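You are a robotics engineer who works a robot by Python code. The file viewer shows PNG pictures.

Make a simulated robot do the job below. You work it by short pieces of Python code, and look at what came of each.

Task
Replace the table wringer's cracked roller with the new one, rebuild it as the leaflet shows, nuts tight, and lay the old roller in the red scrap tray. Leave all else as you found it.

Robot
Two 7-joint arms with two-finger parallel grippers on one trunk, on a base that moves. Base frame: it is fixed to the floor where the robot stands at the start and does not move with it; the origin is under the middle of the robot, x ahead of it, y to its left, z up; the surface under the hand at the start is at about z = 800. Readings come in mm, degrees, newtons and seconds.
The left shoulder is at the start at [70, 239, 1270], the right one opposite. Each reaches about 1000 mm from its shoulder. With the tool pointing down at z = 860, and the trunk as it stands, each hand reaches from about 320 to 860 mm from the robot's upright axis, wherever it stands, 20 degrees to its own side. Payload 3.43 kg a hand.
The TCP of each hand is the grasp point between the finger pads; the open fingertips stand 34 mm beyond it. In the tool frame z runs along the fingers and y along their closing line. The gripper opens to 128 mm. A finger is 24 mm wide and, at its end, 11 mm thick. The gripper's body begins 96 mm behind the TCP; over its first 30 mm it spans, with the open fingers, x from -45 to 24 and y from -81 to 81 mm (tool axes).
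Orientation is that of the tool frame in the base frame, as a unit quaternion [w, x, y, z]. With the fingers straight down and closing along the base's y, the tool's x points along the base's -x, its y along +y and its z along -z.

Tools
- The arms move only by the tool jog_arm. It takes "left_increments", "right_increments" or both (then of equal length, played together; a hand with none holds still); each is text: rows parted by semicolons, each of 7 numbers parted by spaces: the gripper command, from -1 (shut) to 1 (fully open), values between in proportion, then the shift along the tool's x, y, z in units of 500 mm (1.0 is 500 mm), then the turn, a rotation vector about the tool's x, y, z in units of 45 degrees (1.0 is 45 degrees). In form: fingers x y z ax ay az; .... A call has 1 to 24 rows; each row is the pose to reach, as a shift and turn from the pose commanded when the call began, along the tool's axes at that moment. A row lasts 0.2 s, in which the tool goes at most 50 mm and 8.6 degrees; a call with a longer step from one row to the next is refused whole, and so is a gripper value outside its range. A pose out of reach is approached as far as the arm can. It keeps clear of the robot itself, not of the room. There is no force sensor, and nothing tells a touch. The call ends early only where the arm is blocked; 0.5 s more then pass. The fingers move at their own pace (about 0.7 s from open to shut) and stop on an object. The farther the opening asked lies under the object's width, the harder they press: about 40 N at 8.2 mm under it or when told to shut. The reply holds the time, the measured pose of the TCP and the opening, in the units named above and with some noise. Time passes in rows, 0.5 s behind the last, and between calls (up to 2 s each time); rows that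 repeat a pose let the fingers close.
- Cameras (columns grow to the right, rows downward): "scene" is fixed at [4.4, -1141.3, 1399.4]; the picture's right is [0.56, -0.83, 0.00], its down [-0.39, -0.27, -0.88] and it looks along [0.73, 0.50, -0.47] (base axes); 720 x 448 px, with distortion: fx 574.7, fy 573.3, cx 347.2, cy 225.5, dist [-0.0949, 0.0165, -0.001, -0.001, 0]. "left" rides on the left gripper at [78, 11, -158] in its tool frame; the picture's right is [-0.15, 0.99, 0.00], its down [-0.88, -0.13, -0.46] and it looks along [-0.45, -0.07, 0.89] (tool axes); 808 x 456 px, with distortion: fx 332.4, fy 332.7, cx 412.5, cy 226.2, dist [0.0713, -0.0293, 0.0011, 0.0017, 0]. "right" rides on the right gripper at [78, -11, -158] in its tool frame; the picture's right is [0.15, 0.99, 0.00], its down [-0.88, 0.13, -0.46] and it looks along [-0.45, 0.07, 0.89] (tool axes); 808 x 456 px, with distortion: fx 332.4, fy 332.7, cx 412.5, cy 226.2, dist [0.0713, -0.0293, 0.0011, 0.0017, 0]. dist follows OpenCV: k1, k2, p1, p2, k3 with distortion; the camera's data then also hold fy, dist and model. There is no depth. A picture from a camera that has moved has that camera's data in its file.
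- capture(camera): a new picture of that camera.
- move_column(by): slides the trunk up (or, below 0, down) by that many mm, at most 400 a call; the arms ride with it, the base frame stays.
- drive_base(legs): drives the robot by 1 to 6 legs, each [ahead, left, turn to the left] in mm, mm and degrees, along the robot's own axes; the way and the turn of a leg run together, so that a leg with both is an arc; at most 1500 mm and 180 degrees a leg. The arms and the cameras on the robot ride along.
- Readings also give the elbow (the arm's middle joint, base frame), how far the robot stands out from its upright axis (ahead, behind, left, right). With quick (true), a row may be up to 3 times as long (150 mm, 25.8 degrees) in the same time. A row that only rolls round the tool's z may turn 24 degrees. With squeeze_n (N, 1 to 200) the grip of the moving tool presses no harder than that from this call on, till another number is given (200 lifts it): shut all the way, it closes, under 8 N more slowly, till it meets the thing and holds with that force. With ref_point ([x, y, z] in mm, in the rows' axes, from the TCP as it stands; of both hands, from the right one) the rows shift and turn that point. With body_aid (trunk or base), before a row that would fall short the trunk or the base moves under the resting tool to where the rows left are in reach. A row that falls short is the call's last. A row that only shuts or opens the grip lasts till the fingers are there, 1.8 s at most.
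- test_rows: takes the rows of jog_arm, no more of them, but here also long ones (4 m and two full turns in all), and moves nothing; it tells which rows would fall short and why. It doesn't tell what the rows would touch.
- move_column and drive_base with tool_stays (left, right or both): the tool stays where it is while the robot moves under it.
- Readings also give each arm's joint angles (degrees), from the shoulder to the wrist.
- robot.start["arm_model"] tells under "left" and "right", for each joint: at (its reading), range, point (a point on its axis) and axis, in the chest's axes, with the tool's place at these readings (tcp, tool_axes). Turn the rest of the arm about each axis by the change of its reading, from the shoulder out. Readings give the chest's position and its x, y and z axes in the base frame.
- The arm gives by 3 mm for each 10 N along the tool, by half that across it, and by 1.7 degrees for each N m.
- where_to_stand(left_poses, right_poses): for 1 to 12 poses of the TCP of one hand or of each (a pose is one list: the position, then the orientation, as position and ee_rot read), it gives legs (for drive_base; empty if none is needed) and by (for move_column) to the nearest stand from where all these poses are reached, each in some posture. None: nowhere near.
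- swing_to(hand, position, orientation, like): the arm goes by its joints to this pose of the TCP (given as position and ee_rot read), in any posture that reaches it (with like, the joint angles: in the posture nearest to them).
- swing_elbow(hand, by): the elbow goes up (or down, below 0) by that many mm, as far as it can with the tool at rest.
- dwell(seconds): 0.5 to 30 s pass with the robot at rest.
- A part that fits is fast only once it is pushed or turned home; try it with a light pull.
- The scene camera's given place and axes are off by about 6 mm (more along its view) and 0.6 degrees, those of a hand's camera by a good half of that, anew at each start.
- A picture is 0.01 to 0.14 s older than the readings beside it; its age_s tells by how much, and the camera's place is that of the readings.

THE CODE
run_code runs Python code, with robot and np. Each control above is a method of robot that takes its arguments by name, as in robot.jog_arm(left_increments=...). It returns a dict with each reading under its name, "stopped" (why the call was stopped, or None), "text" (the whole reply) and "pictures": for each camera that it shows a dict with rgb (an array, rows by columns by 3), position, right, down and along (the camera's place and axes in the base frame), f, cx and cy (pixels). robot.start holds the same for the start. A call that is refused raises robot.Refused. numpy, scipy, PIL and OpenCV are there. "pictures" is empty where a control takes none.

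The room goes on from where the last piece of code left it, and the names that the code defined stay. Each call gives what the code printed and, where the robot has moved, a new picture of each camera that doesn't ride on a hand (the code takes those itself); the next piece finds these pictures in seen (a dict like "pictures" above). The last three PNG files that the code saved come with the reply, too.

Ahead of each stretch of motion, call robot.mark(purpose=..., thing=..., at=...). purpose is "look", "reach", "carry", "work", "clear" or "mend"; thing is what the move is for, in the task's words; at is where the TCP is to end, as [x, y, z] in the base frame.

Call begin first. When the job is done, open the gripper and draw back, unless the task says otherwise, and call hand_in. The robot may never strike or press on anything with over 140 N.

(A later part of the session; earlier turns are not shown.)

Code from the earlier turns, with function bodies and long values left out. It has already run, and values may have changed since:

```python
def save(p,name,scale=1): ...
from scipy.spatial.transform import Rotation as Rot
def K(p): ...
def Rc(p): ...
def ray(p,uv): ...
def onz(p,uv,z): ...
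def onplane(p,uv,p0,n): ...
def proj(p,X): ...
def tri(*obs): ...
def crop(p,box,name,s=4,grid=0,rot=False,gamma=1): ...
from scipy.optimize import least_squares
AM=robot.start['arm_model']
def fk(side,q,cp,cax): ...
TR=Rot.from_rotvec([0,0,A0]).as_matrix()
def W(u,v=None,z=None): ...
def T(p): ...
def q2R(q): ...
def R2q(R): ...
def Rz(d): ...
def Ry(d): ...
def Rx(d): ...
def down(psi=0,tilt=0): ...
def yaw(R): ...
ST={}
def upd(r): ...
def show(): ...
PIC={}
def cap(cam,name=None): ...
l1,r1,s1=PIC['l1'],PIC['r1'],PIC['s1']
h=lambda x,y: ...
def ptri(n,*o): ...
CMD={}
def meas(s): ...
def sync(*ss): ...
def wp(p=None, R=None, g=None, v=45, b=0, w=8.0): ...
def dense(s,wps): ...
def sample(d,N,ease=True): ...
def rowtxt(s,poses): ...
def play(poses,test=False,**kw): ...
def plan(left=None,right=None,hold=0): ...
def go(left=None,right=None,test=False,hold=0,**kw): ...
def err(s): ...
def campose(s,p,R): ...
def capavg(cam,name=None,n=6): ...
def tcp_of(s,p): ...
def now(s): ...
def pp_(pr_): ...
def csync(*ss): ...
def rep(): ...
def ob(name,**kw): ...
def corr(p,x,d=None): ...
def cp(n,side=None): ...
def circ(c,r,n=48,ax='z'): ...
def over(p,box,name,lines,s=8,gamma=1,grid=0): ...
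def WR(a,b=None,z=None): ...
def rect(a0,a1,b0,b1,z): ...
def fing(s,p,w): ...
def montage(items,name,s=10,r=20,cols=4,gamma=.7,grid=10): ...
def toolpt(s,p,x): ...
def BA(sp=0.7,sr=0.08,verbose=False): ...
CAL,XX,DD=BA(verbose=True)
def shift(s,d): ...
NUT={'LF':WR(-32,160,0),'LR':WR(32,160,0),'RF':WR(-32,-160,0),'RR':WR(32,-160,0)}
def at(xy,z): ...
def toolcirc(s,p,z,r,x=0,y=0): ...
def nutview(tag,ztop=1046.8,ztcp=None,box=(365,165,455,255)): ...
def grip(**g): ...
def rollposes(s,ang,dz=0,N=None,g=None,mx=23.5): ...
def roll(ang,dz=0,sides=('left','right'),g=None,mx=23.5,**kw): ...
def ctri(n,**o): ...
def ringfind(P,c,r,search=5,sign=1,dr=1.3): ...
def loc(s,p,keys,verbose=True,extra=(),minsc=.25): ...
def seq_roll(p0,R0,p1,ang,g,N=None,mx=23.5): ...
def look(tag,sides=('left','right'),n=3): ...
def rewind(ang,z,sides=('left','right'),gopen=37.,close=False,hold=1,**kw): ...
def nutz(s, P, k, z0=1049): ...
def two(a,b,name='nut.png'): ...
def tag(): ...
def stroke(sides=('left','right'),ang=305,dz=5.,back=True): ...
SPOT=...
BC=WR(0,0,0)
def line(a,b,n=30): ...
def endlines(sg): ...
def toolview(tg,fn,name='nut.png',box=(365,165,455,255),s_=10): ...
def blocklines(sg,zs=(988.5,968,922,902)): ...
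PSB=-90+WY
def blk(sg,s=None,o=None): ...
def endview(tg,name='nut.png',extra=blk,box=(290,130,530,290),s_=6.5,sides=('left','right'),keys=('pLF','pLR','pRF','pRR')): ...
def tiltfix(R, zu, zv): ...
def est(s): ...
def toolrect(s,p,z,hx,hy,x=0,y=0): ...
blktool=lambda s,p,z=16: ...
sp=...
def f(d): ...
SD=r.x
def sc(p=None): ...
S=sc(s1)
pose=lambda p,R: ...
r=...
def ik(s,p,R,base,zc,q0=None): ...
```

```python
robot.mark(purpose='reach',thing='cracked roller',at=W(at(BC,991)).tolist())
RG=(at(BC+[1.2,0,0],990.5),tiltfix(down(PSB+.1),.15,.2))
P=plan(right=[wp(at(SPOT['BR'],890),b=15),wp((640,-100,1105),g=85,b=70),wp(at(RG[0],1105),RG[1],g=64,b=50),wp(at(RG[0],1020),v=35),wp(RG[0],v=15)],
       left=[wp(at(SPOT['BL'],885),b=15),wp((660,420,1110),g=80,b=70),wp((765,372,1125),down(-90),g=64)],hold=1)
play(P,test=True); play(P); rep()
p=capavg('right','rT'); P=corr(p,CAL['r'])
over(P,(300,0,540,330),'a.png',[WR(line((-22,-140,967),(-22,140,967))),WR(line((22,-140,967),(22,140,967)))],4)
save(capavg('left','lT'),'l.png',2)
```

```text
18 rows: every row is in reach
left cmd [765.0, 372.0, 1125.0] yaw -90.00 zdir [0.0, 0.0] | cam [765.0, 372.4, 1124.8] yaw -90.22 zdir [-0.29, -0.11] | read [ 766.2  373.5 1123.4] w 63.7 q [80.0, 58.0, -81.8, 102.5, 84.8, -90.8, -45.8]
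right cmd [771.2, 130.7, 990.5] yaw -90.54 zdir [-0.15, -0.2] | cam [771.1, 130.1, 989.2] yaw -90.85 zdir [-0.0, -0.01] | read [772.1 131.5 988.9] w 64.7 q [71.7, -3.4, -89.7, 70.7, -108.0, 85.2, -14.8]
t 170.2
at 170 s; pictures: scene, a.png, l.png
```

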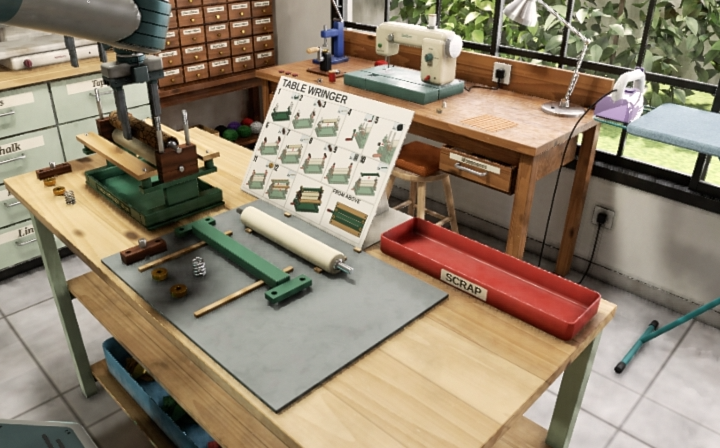

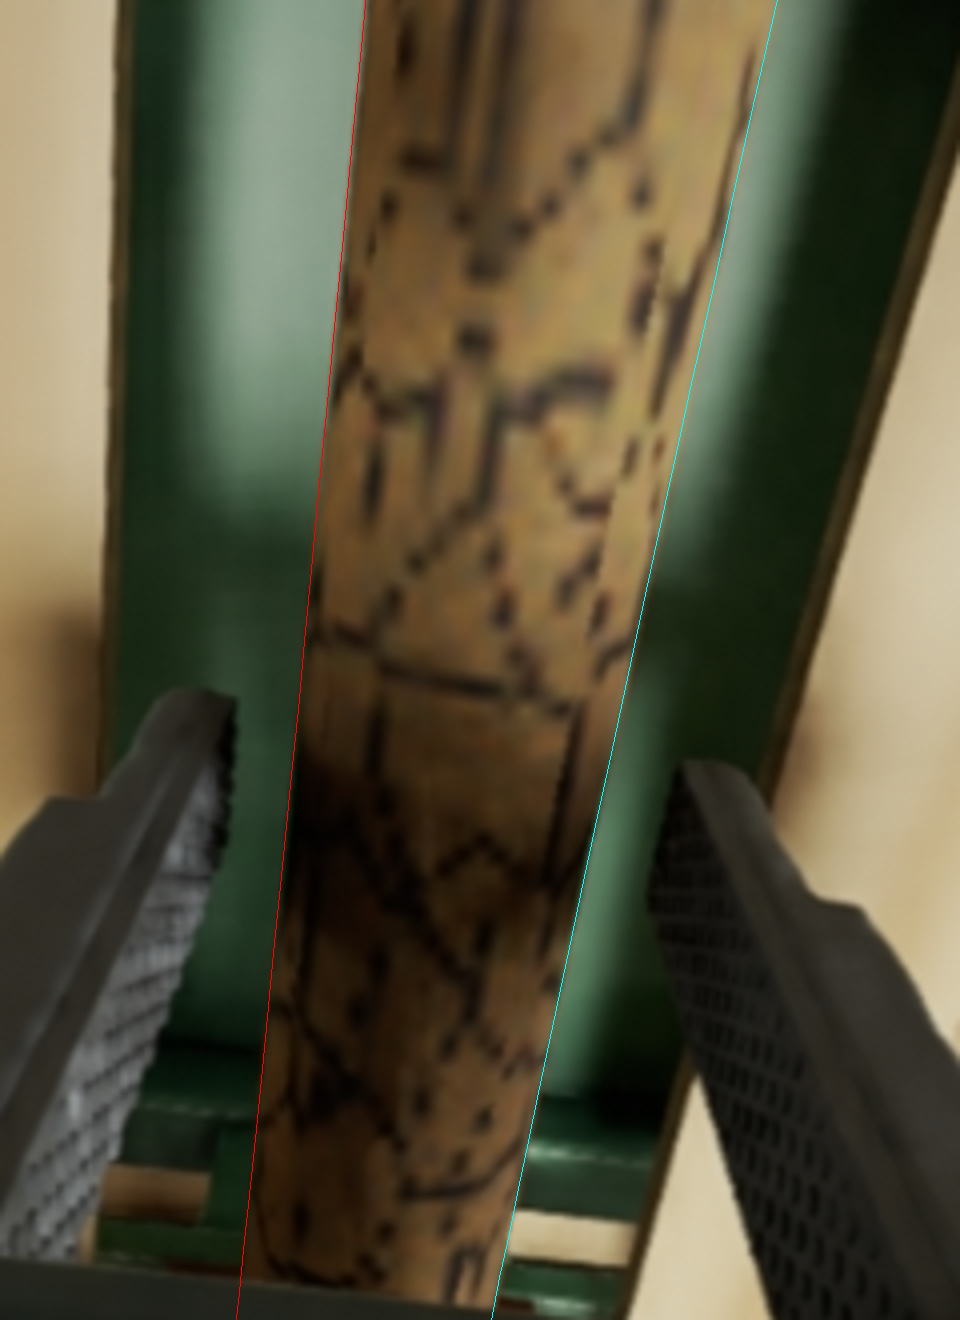

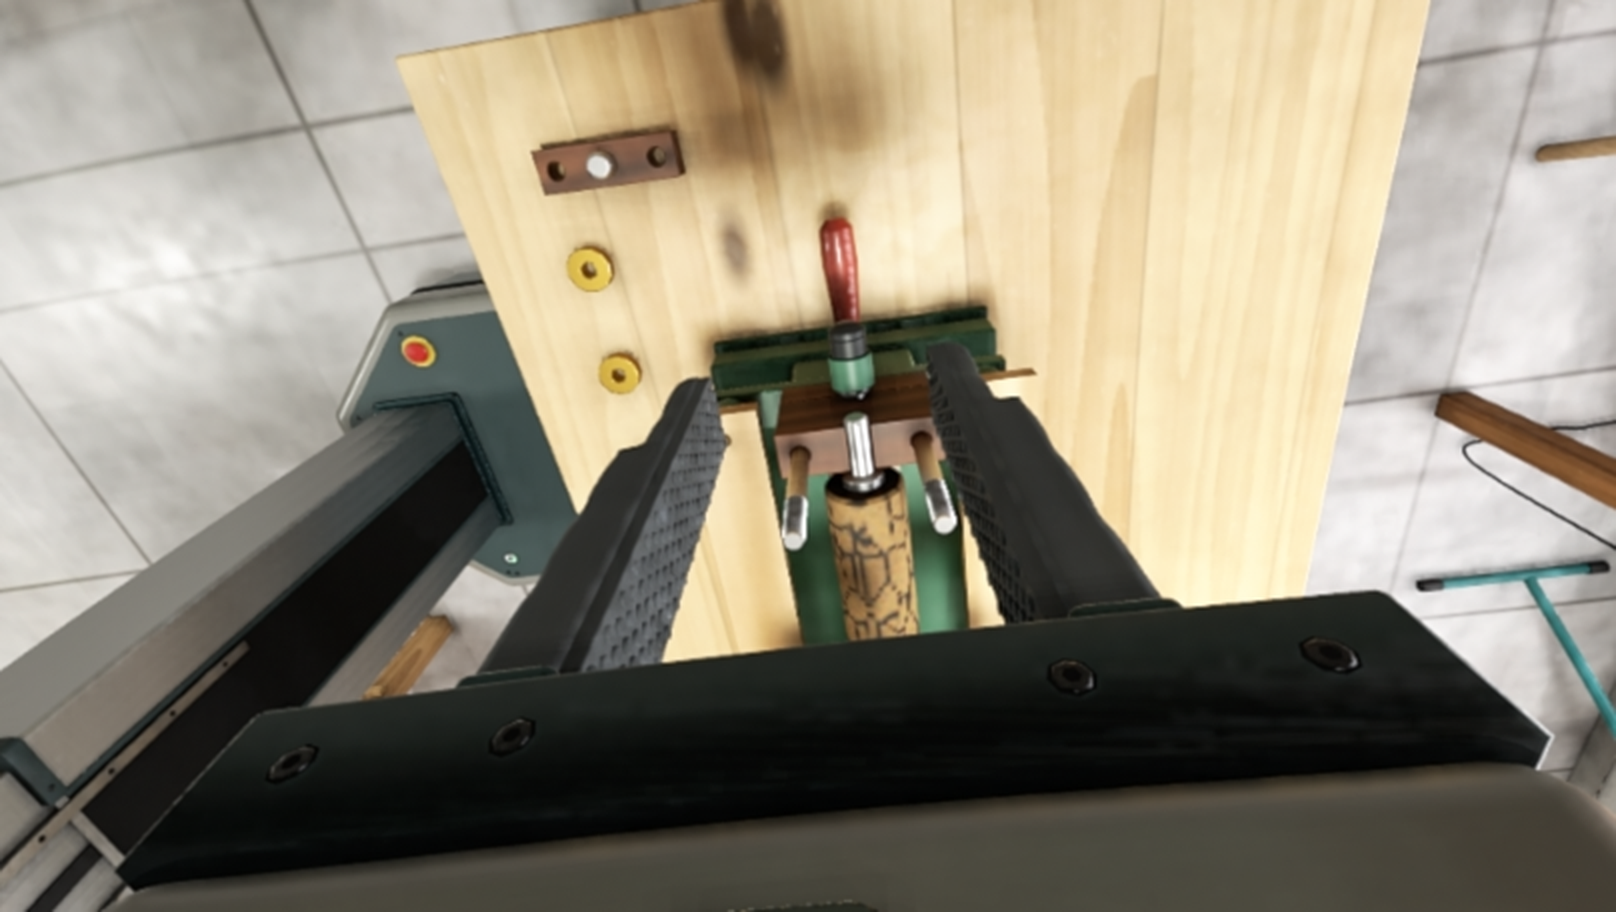

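```python
grip(right=0); rep(); OLDG=now('right')
robot.mark(purpose='carry',thing='cracked roller',at=W(1025,-657,850).tolist())
go(right=[wp(RG[0]+[0,0,14],v=7),wp(RG[0]+[0,0,122],v=26)]); rep()
save(capavg('left','lU'),'l.png',2); crop(cap('scene'),(60,40,260,180),'c.png',7)
assert ST['right_grip_width']>38
```

```text
left cmd [765.0, 372.0, 1125.0] yaw -90.00 zdir [0.0, 0.0] | cam [764.8, 372.3, 1124.7] yaw -90.22 zdir [-0.29, -0.11] | read [ 766.   373.5 1123.3] w 63.7 q [80.0, 58.0, -81.8, 102.4, 84.8, -90.8, -45.9]
right cmd [771.2, 130.7, 990.5] yaw -90.54 zdir [-0.15, -0.2] | cam [771.5, 131.7, 990.4] yaw -90.87 zdir [-0.31, 0.01] | read [771.9 131.7 989. ] w 43.3 q [71.7, -3.5, -89.6, 70.3, -107.7, 85.3, -15.2]
t 171.2
left cmd [765.0, 372.0, 1125.0] yaw -90.00 zdir [0.0, 0.0] | cam [765.2, 372.6, 1124.4] yaw -90.22 zdir [-0.32, -0.12] | read [ 766.4  373.8 1123. ] w 63.7 q [80.0, 58.1, -81.8, 102.6, 84.8, -90.8, -45.8]
right cmd [771.2, 130.7, 1112.5] yaw -90.54 zdir [-0.15, -0.2] | cam [769.7, 129.6, 1112.4] yaw -90.81 zdir [-0.25, -0.07] | read [ 770.7  129.9 1111.1] w 43.3 q [80.8, -2.1, -84.2, 77.2, -100.5, 93.9, -11.2]
t 174.2
at 174 s; pictures: scene, l.png, c.png
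```

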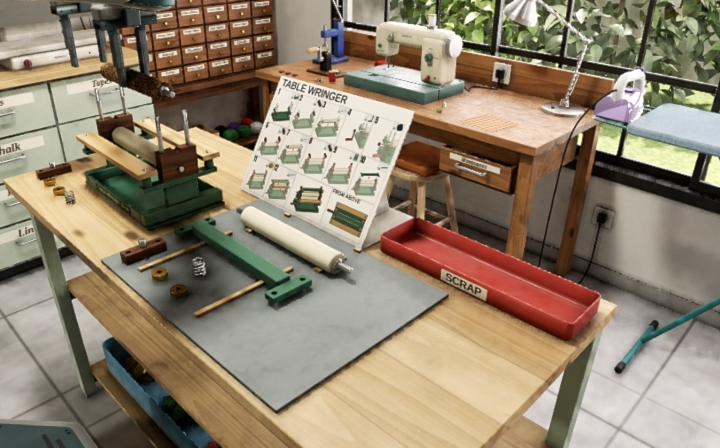

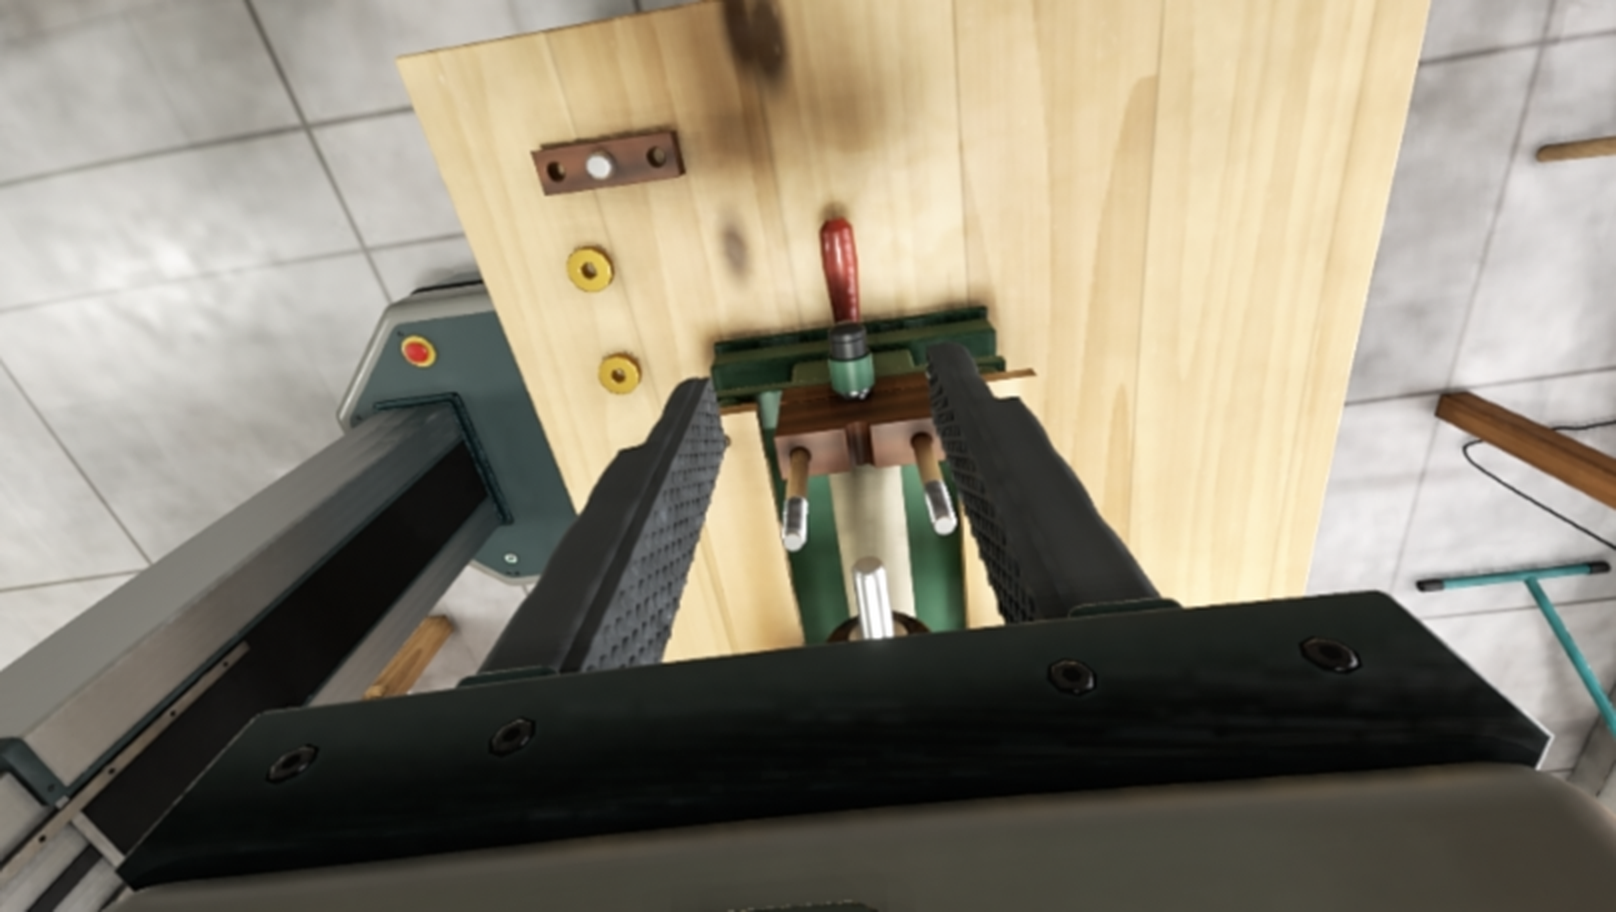

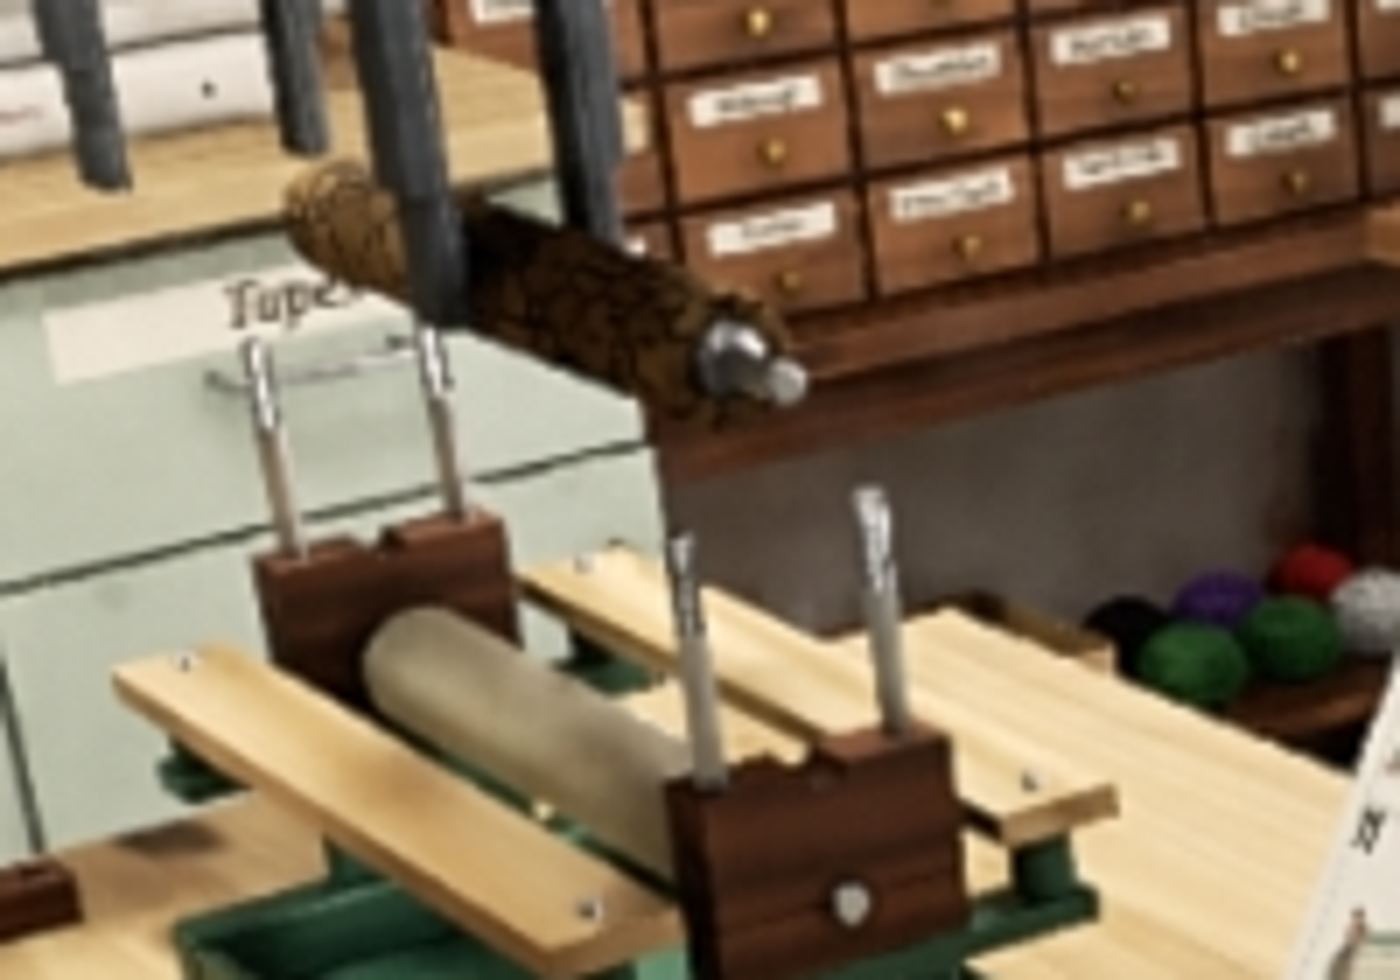

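```python
def drive(legs):
    b0=list(ST['robot x, y, heading']); r=upd(robot.drive_base(legs=legs)); b1=ST['robot x, y, heading']; print('stopped',r['stopped'],b0,b1,T([b1[0],b1[1],0]))
    dR=Rz(b1[2]-b0[2])
    for s in CMD: CMD[s]=(dR@(CMD[s][0]-np.array([b0[0],b0[1],0]))+np.array([b1[0],b1[1],0]),dR@CMD[s][1])
drive([[47,-380,0]]); rep()
save(capavg('left','lV'),'l.png',2); save(capavg('right','rV'),'r.png',2)
```

```text
stopped None [173.6, -33.9, -11.2] [147.5, -403.3, -10.8] [ 219.8 -368.9    0. ]
left cmd [805.3, 8.3, 1125.0] yaw -89.60 zdir [0.0, 0.0] | cam [809.8, 4.2, 1123.1] yaw -90.00 zdir [0.01, 0.01] | read [ 811.2    5.  1122.2] w 63.7 q [80.0, 58.2, -81.8, 102.9, 84.5, -90.7, -45.6]
right cmd [813.2, -232.9, 1112.5] yaw -90.14 zdir [-0.15, -0.2] | cam [815.7, -238.3, 1110.6] yaw -90.58 zdir [-0.24, -0.11] | read [ 816.7 -237.4 1112.3] w 43.3 q [80.8, -2.2, -84.2, 77.1, -100.5, 93.9, -11.2]
t 177.4
at 177 s; pictures: scene, l.png, r.png
```

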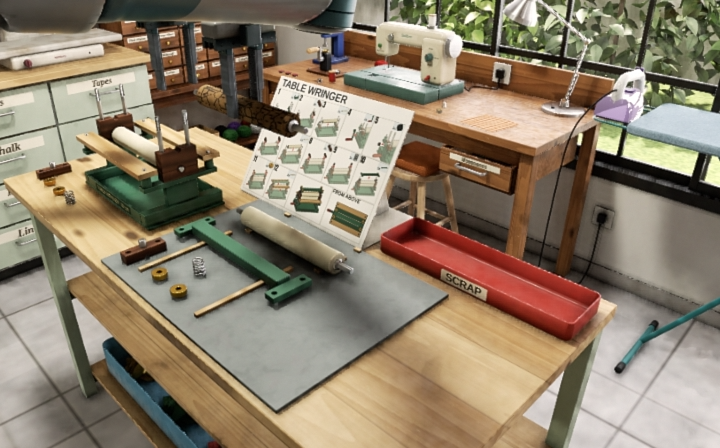

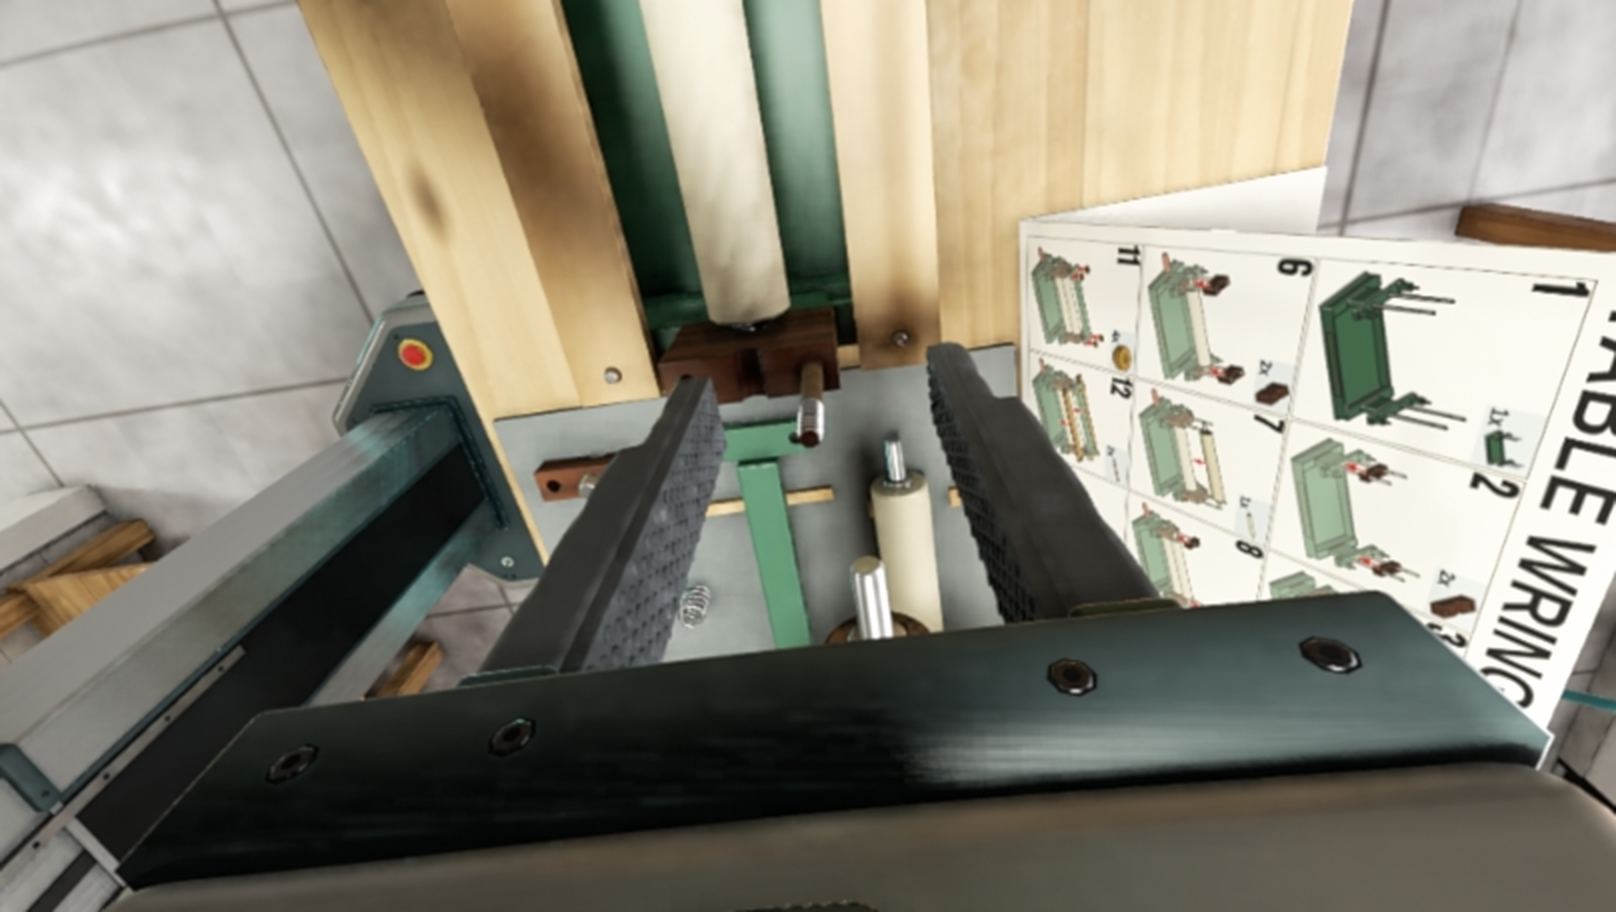

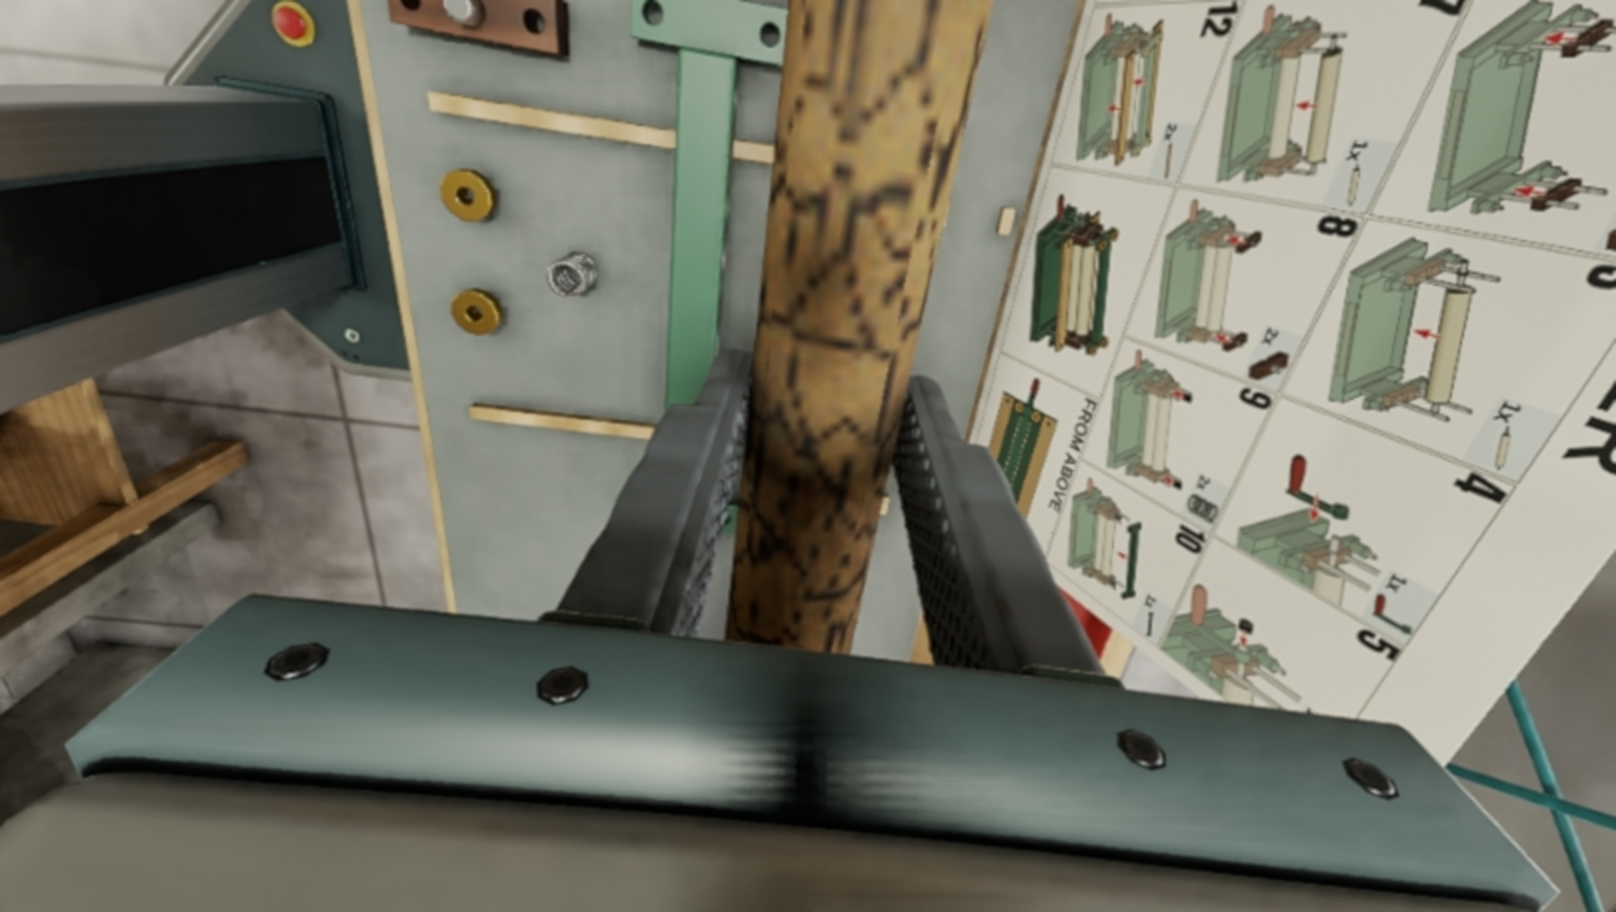

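```python
CMD['left']=(W(809.7,3.4,1124.3),Rz(-.18)@CMD['left'][1]); CMD['right']=(W(817.2,-236.9,1112.3),Rz(-.17)@CMD['right'][1])
loc('left',PIC['lV'],['pRF','pRR'],minsc=.35); print(pp_(now('left')))
NR=np.array([843,-318.5,830.])
P=plan(right=[wp((960,-655,1105),down(-89.5,10),b=130),wp((1018,-657,960),down(-89.3,18),b=30),wp((1020,-657,885),v=30)],
       left=[wp((835,-290,1120),down(-89.5),b=100),wp(at(NR,935),down(-89.3),g=66,v=35)])
play(P,test=True); play(P); rep()
save(capavg('left','lW'),'l.png',2); save(capavg('right','rW'),'r.png',2); crop(cap('scene'),(330,150,640,370),'c.png',5)
```

```text
left loc [810.4, 4.8, 1122.7] yaw -90.00 zdir [0.02, 0.02] d [ 0.5  0.6 -0.4] [('pRF', np.float64(0.45), [0.0, -0.0])]
[809.8, 4.2, 1123.1] yaw -90.00 zdir [0.01, 0.01]
17 rows: every row is in reach
left cmd [843.0, -318.5, 935.0] yaw -89.30 zdir [0.0, 0.0] | cam [840.9, -317.2, 933.8] yaw -89.50 zdir [-0.07, 0.1] | read [ 842.3 -317.9  933.3] w 65.7 q [67.5, 18.6, -90.3, 82.8, 69.2, -80.2, -23.3]
right cmd [1020.0, -657.0, 885.0] yaw -89.33 zdir [17.71, 0.0] | cam [1017.4, -657.8, 884.4] yaw -89.60 zdir [17.35, 0.08] | read [1018.2 -657.5  883.7] w 43.3 q [64.4, 26.9, -85.5, 53.4, -114.8, 55.2, -57.8]
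t 182.6
at 183 s; pictures: scene, l.png, r.png, c.png
```

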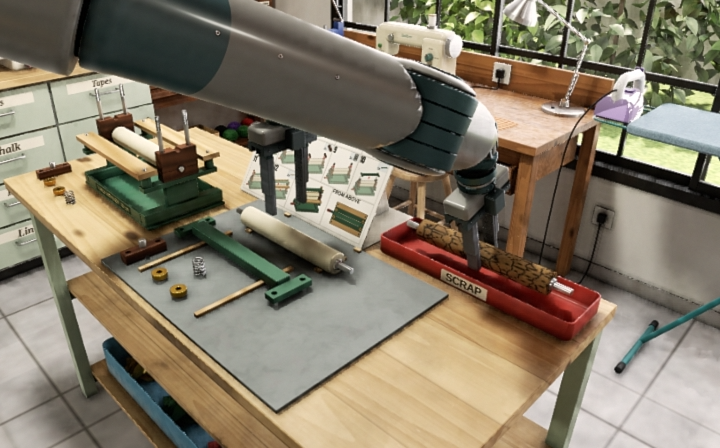

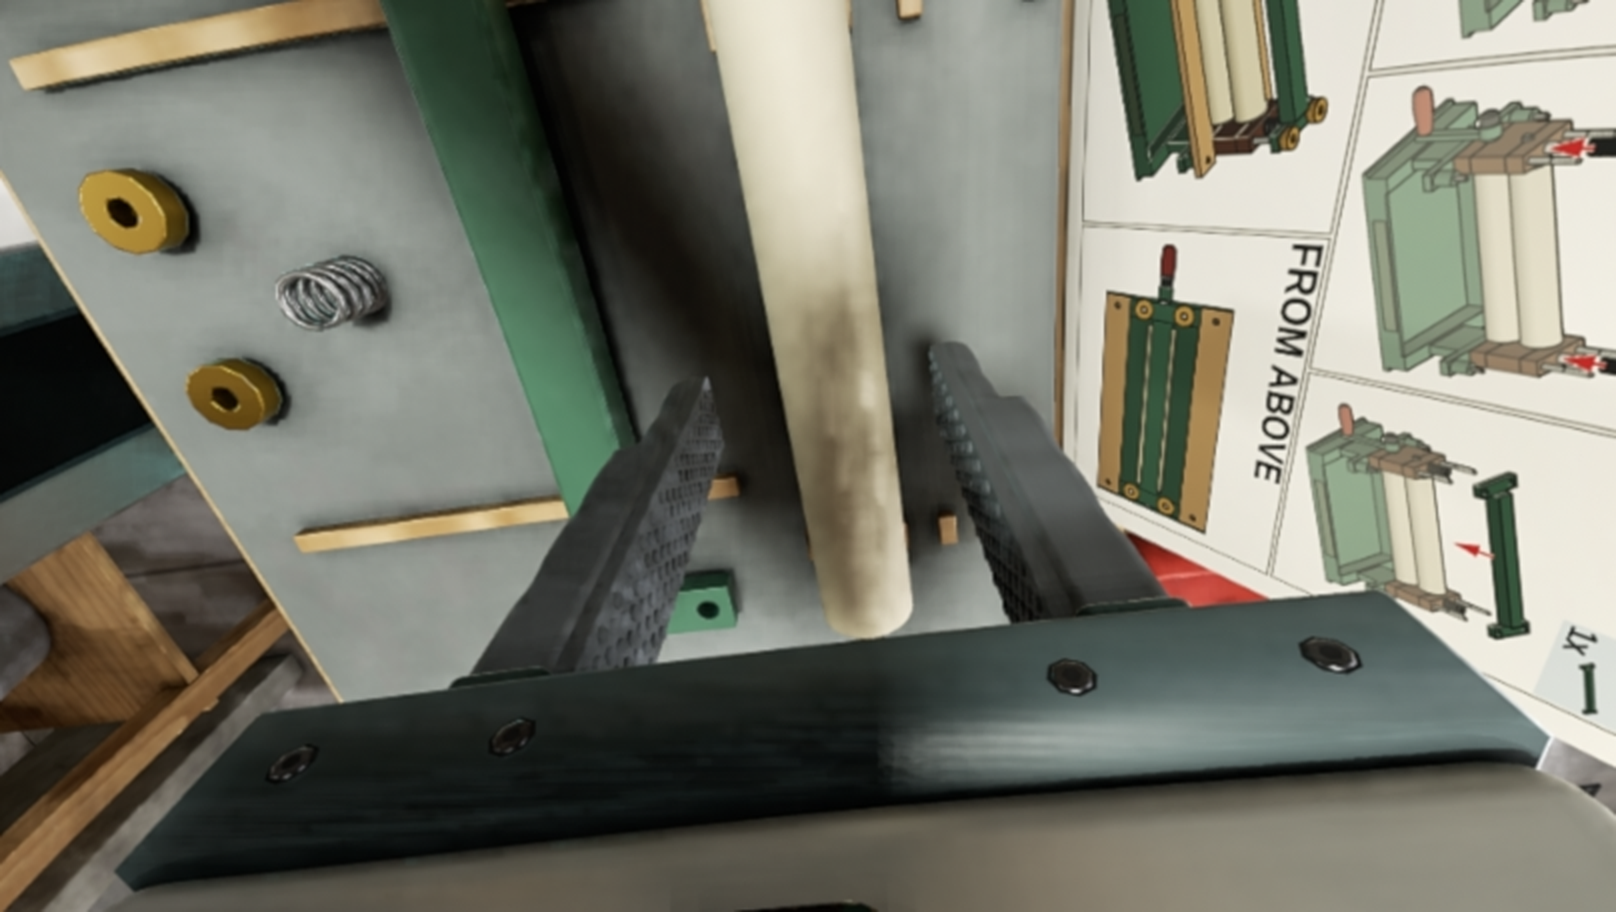

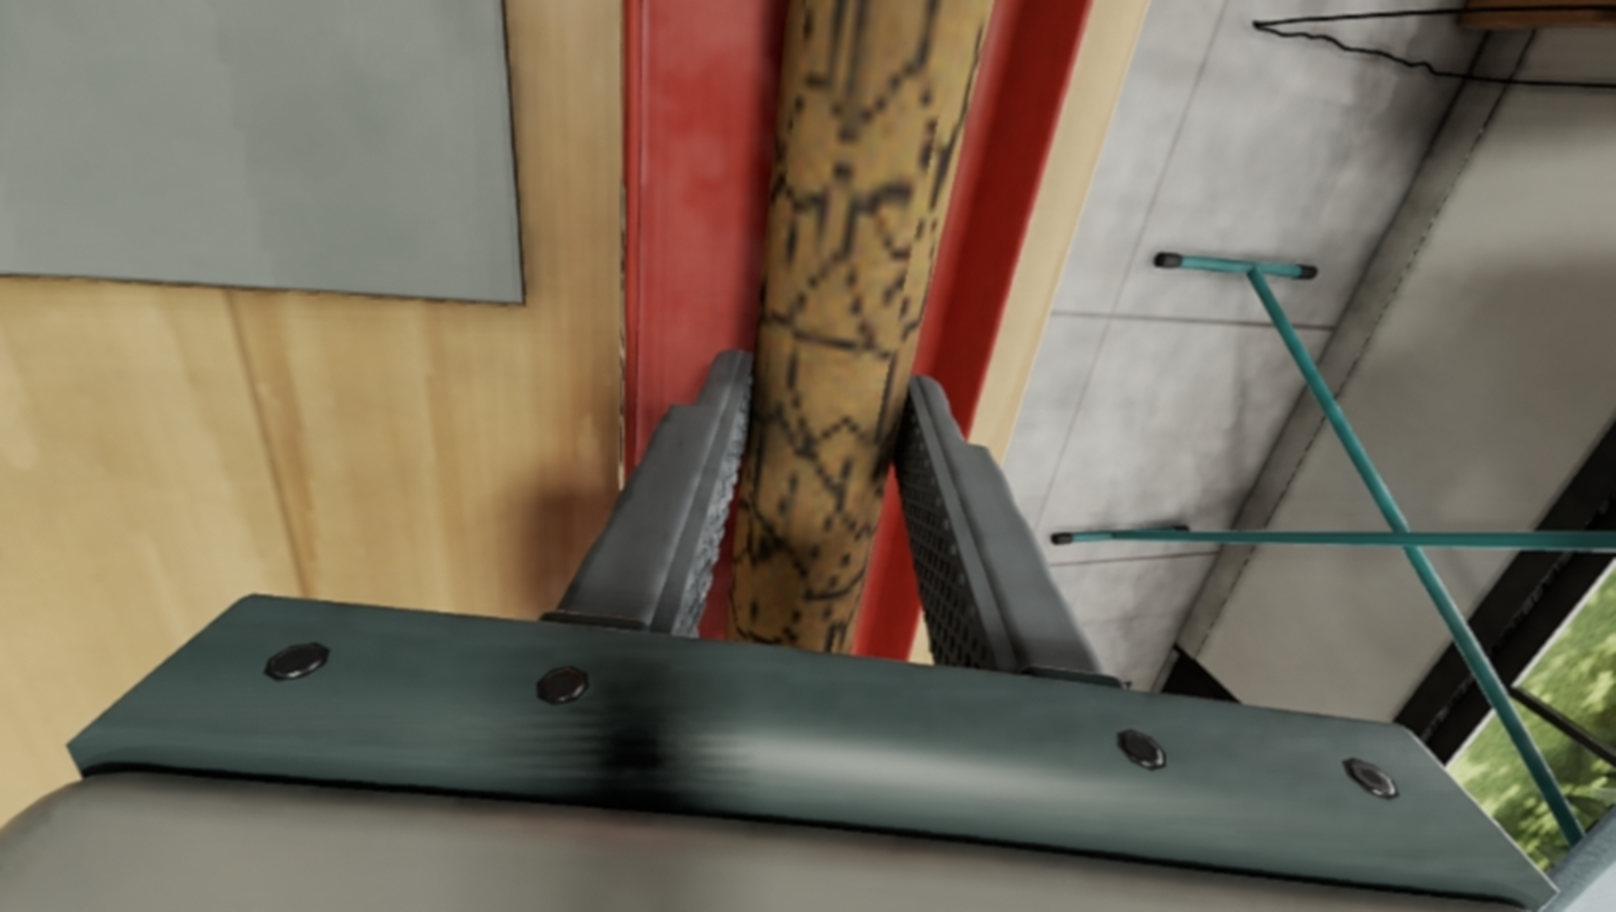

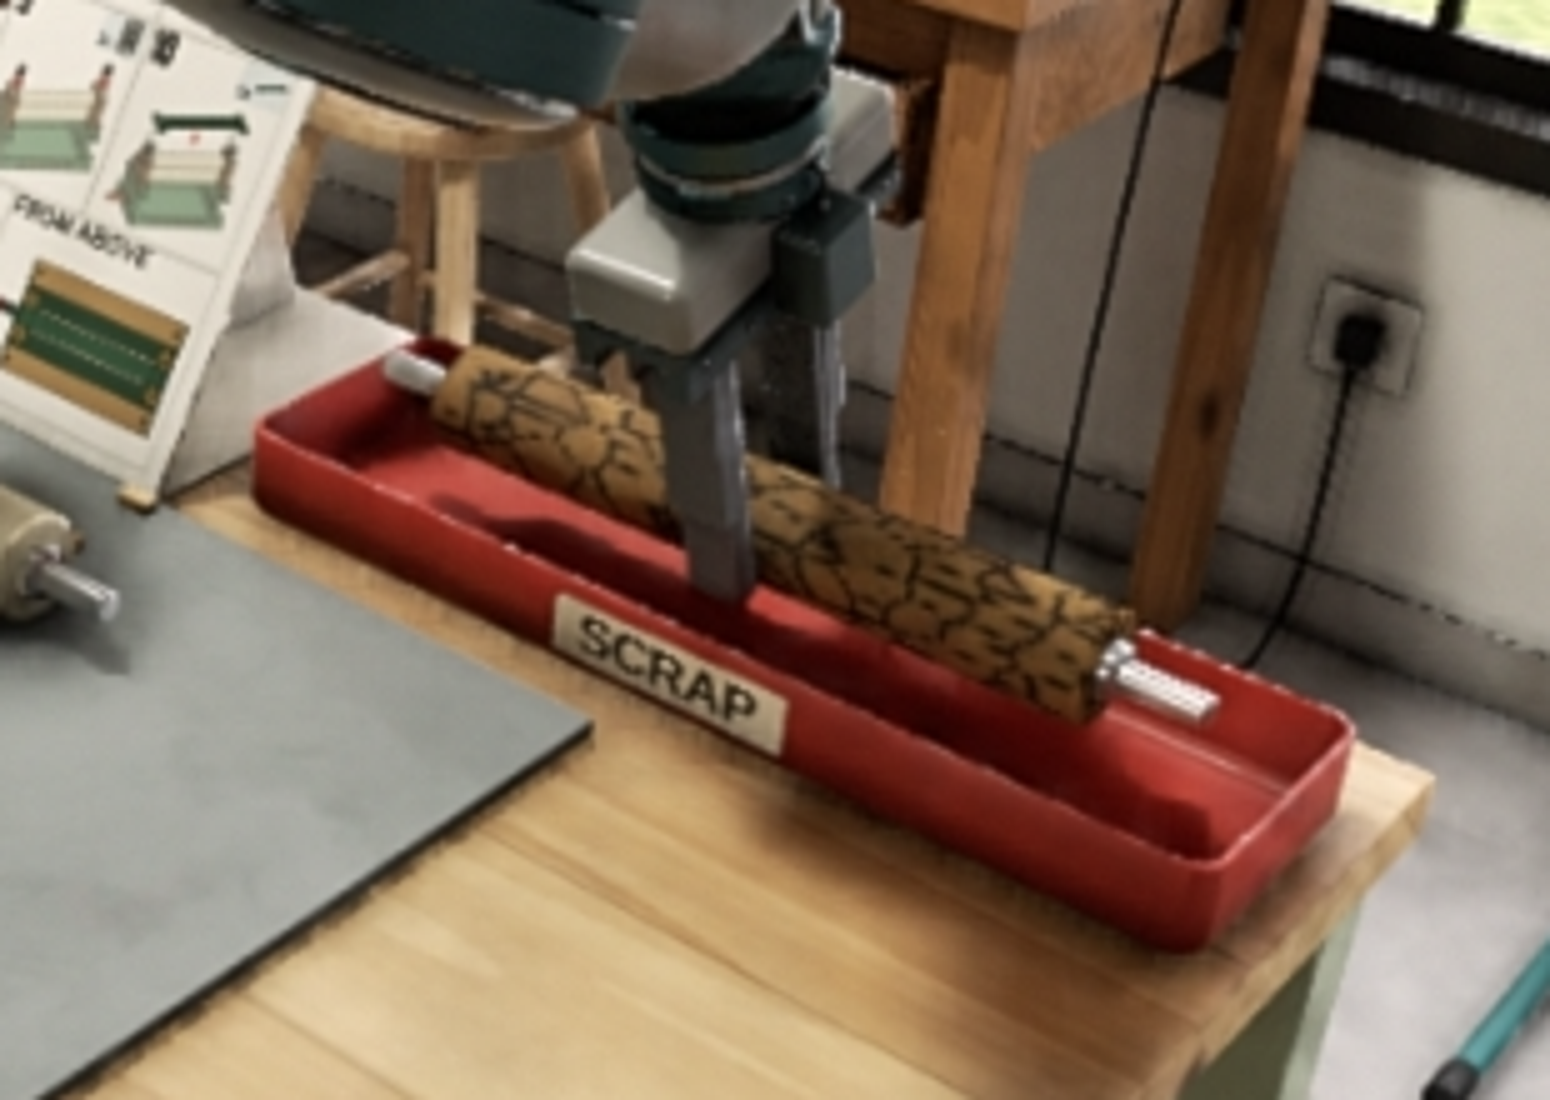

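```python
P=corr(PIC['rW'],CAL['r']); print('rims',[T(onz(P,h(*uv),835)) for uv in((625,5),(622,450),(1090,5),(975,420))])
S=sc(); 
for uv in((330+385/5-.5,150+362/5-.5),(330+1212/5-.5,150+709/5-.5)): print('shaft',T(onz(S,uv,862)))
def rollerlines(c,yw,P):
    a=Rz(yw)@np.array([0,1.,0]); n=Rz(yw)@np.array([1.,0,0]); c=np.array(c,float); cam=T(P['position']); out=[]
    d=c-cam; d-=a*(d@a); D=np.linalg.norm(d); d/=D; e=np.cross(a,d)
    for r,l0,l1 in((22,-140,140),(6,147,177),(6,-177,-147)):
        for sg in(-1,1):
            off=r*(-d*r/D+sg*e*np.sqrt(1-(r/D)**2)); out.append(line(c+off+a*l0,c+off+a*l1))
    for r,l in((22,140),(22,-140),(6,177),(6,-177),(10,147),(10,-147)):
        t=np.linspace(0,2*np.pi,49); out.append(c+a*l+r*(np.outer(np.cos(t),n)+np.outer(np.sin(t),[0,0,1])))
    return out
NR=np.array([843,-318.5,829.5]); NY=.7
P=corr(PIC['lW'],CAL['l']); over(P,(330,0,490,330),'a.png',rollerlines(NR,NY,P),4)
P=loc('right',PIC['r7'],['RR','pRR'],False)[1]; i1=over(P,(530,70,630,150),'/tmp/_t.jpg',rollerlines(NR,NY,P),9); i2=over(P,(705,160,805,240),'/tmp/_t.jpg',rollerlines(NR,NY,P),9); two(i1,i2,'b.png')
P=loc('right',PIC['rL'],['pRF'],False)[1]; i1=over(P,(235,140,335,215),'/tmp/_t.jpg',rollerlines(NR,NY,P),9)
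P=loc('right',PIC['rP'],['pRF','pRR'],False)[1]; i2=over(P,(400,225,500,300),'/tmp/_t.jpg',rollerlines(NR,NY,P),9); two(i1,i2,'c.png')
```

```text
rims [array([ 969.8, -568.1,  835. ]), array([ 970.6, -683.9,  835. ]), array([1092.3, -545.8,  835. ]), array([1094.5, -671.8,  835. ])]
shaft [1016.1 -480.3  862. ]
shaft [1024.  -833.9  862. ]
at 183 s; pictures: a.png, b.png, c.png
```

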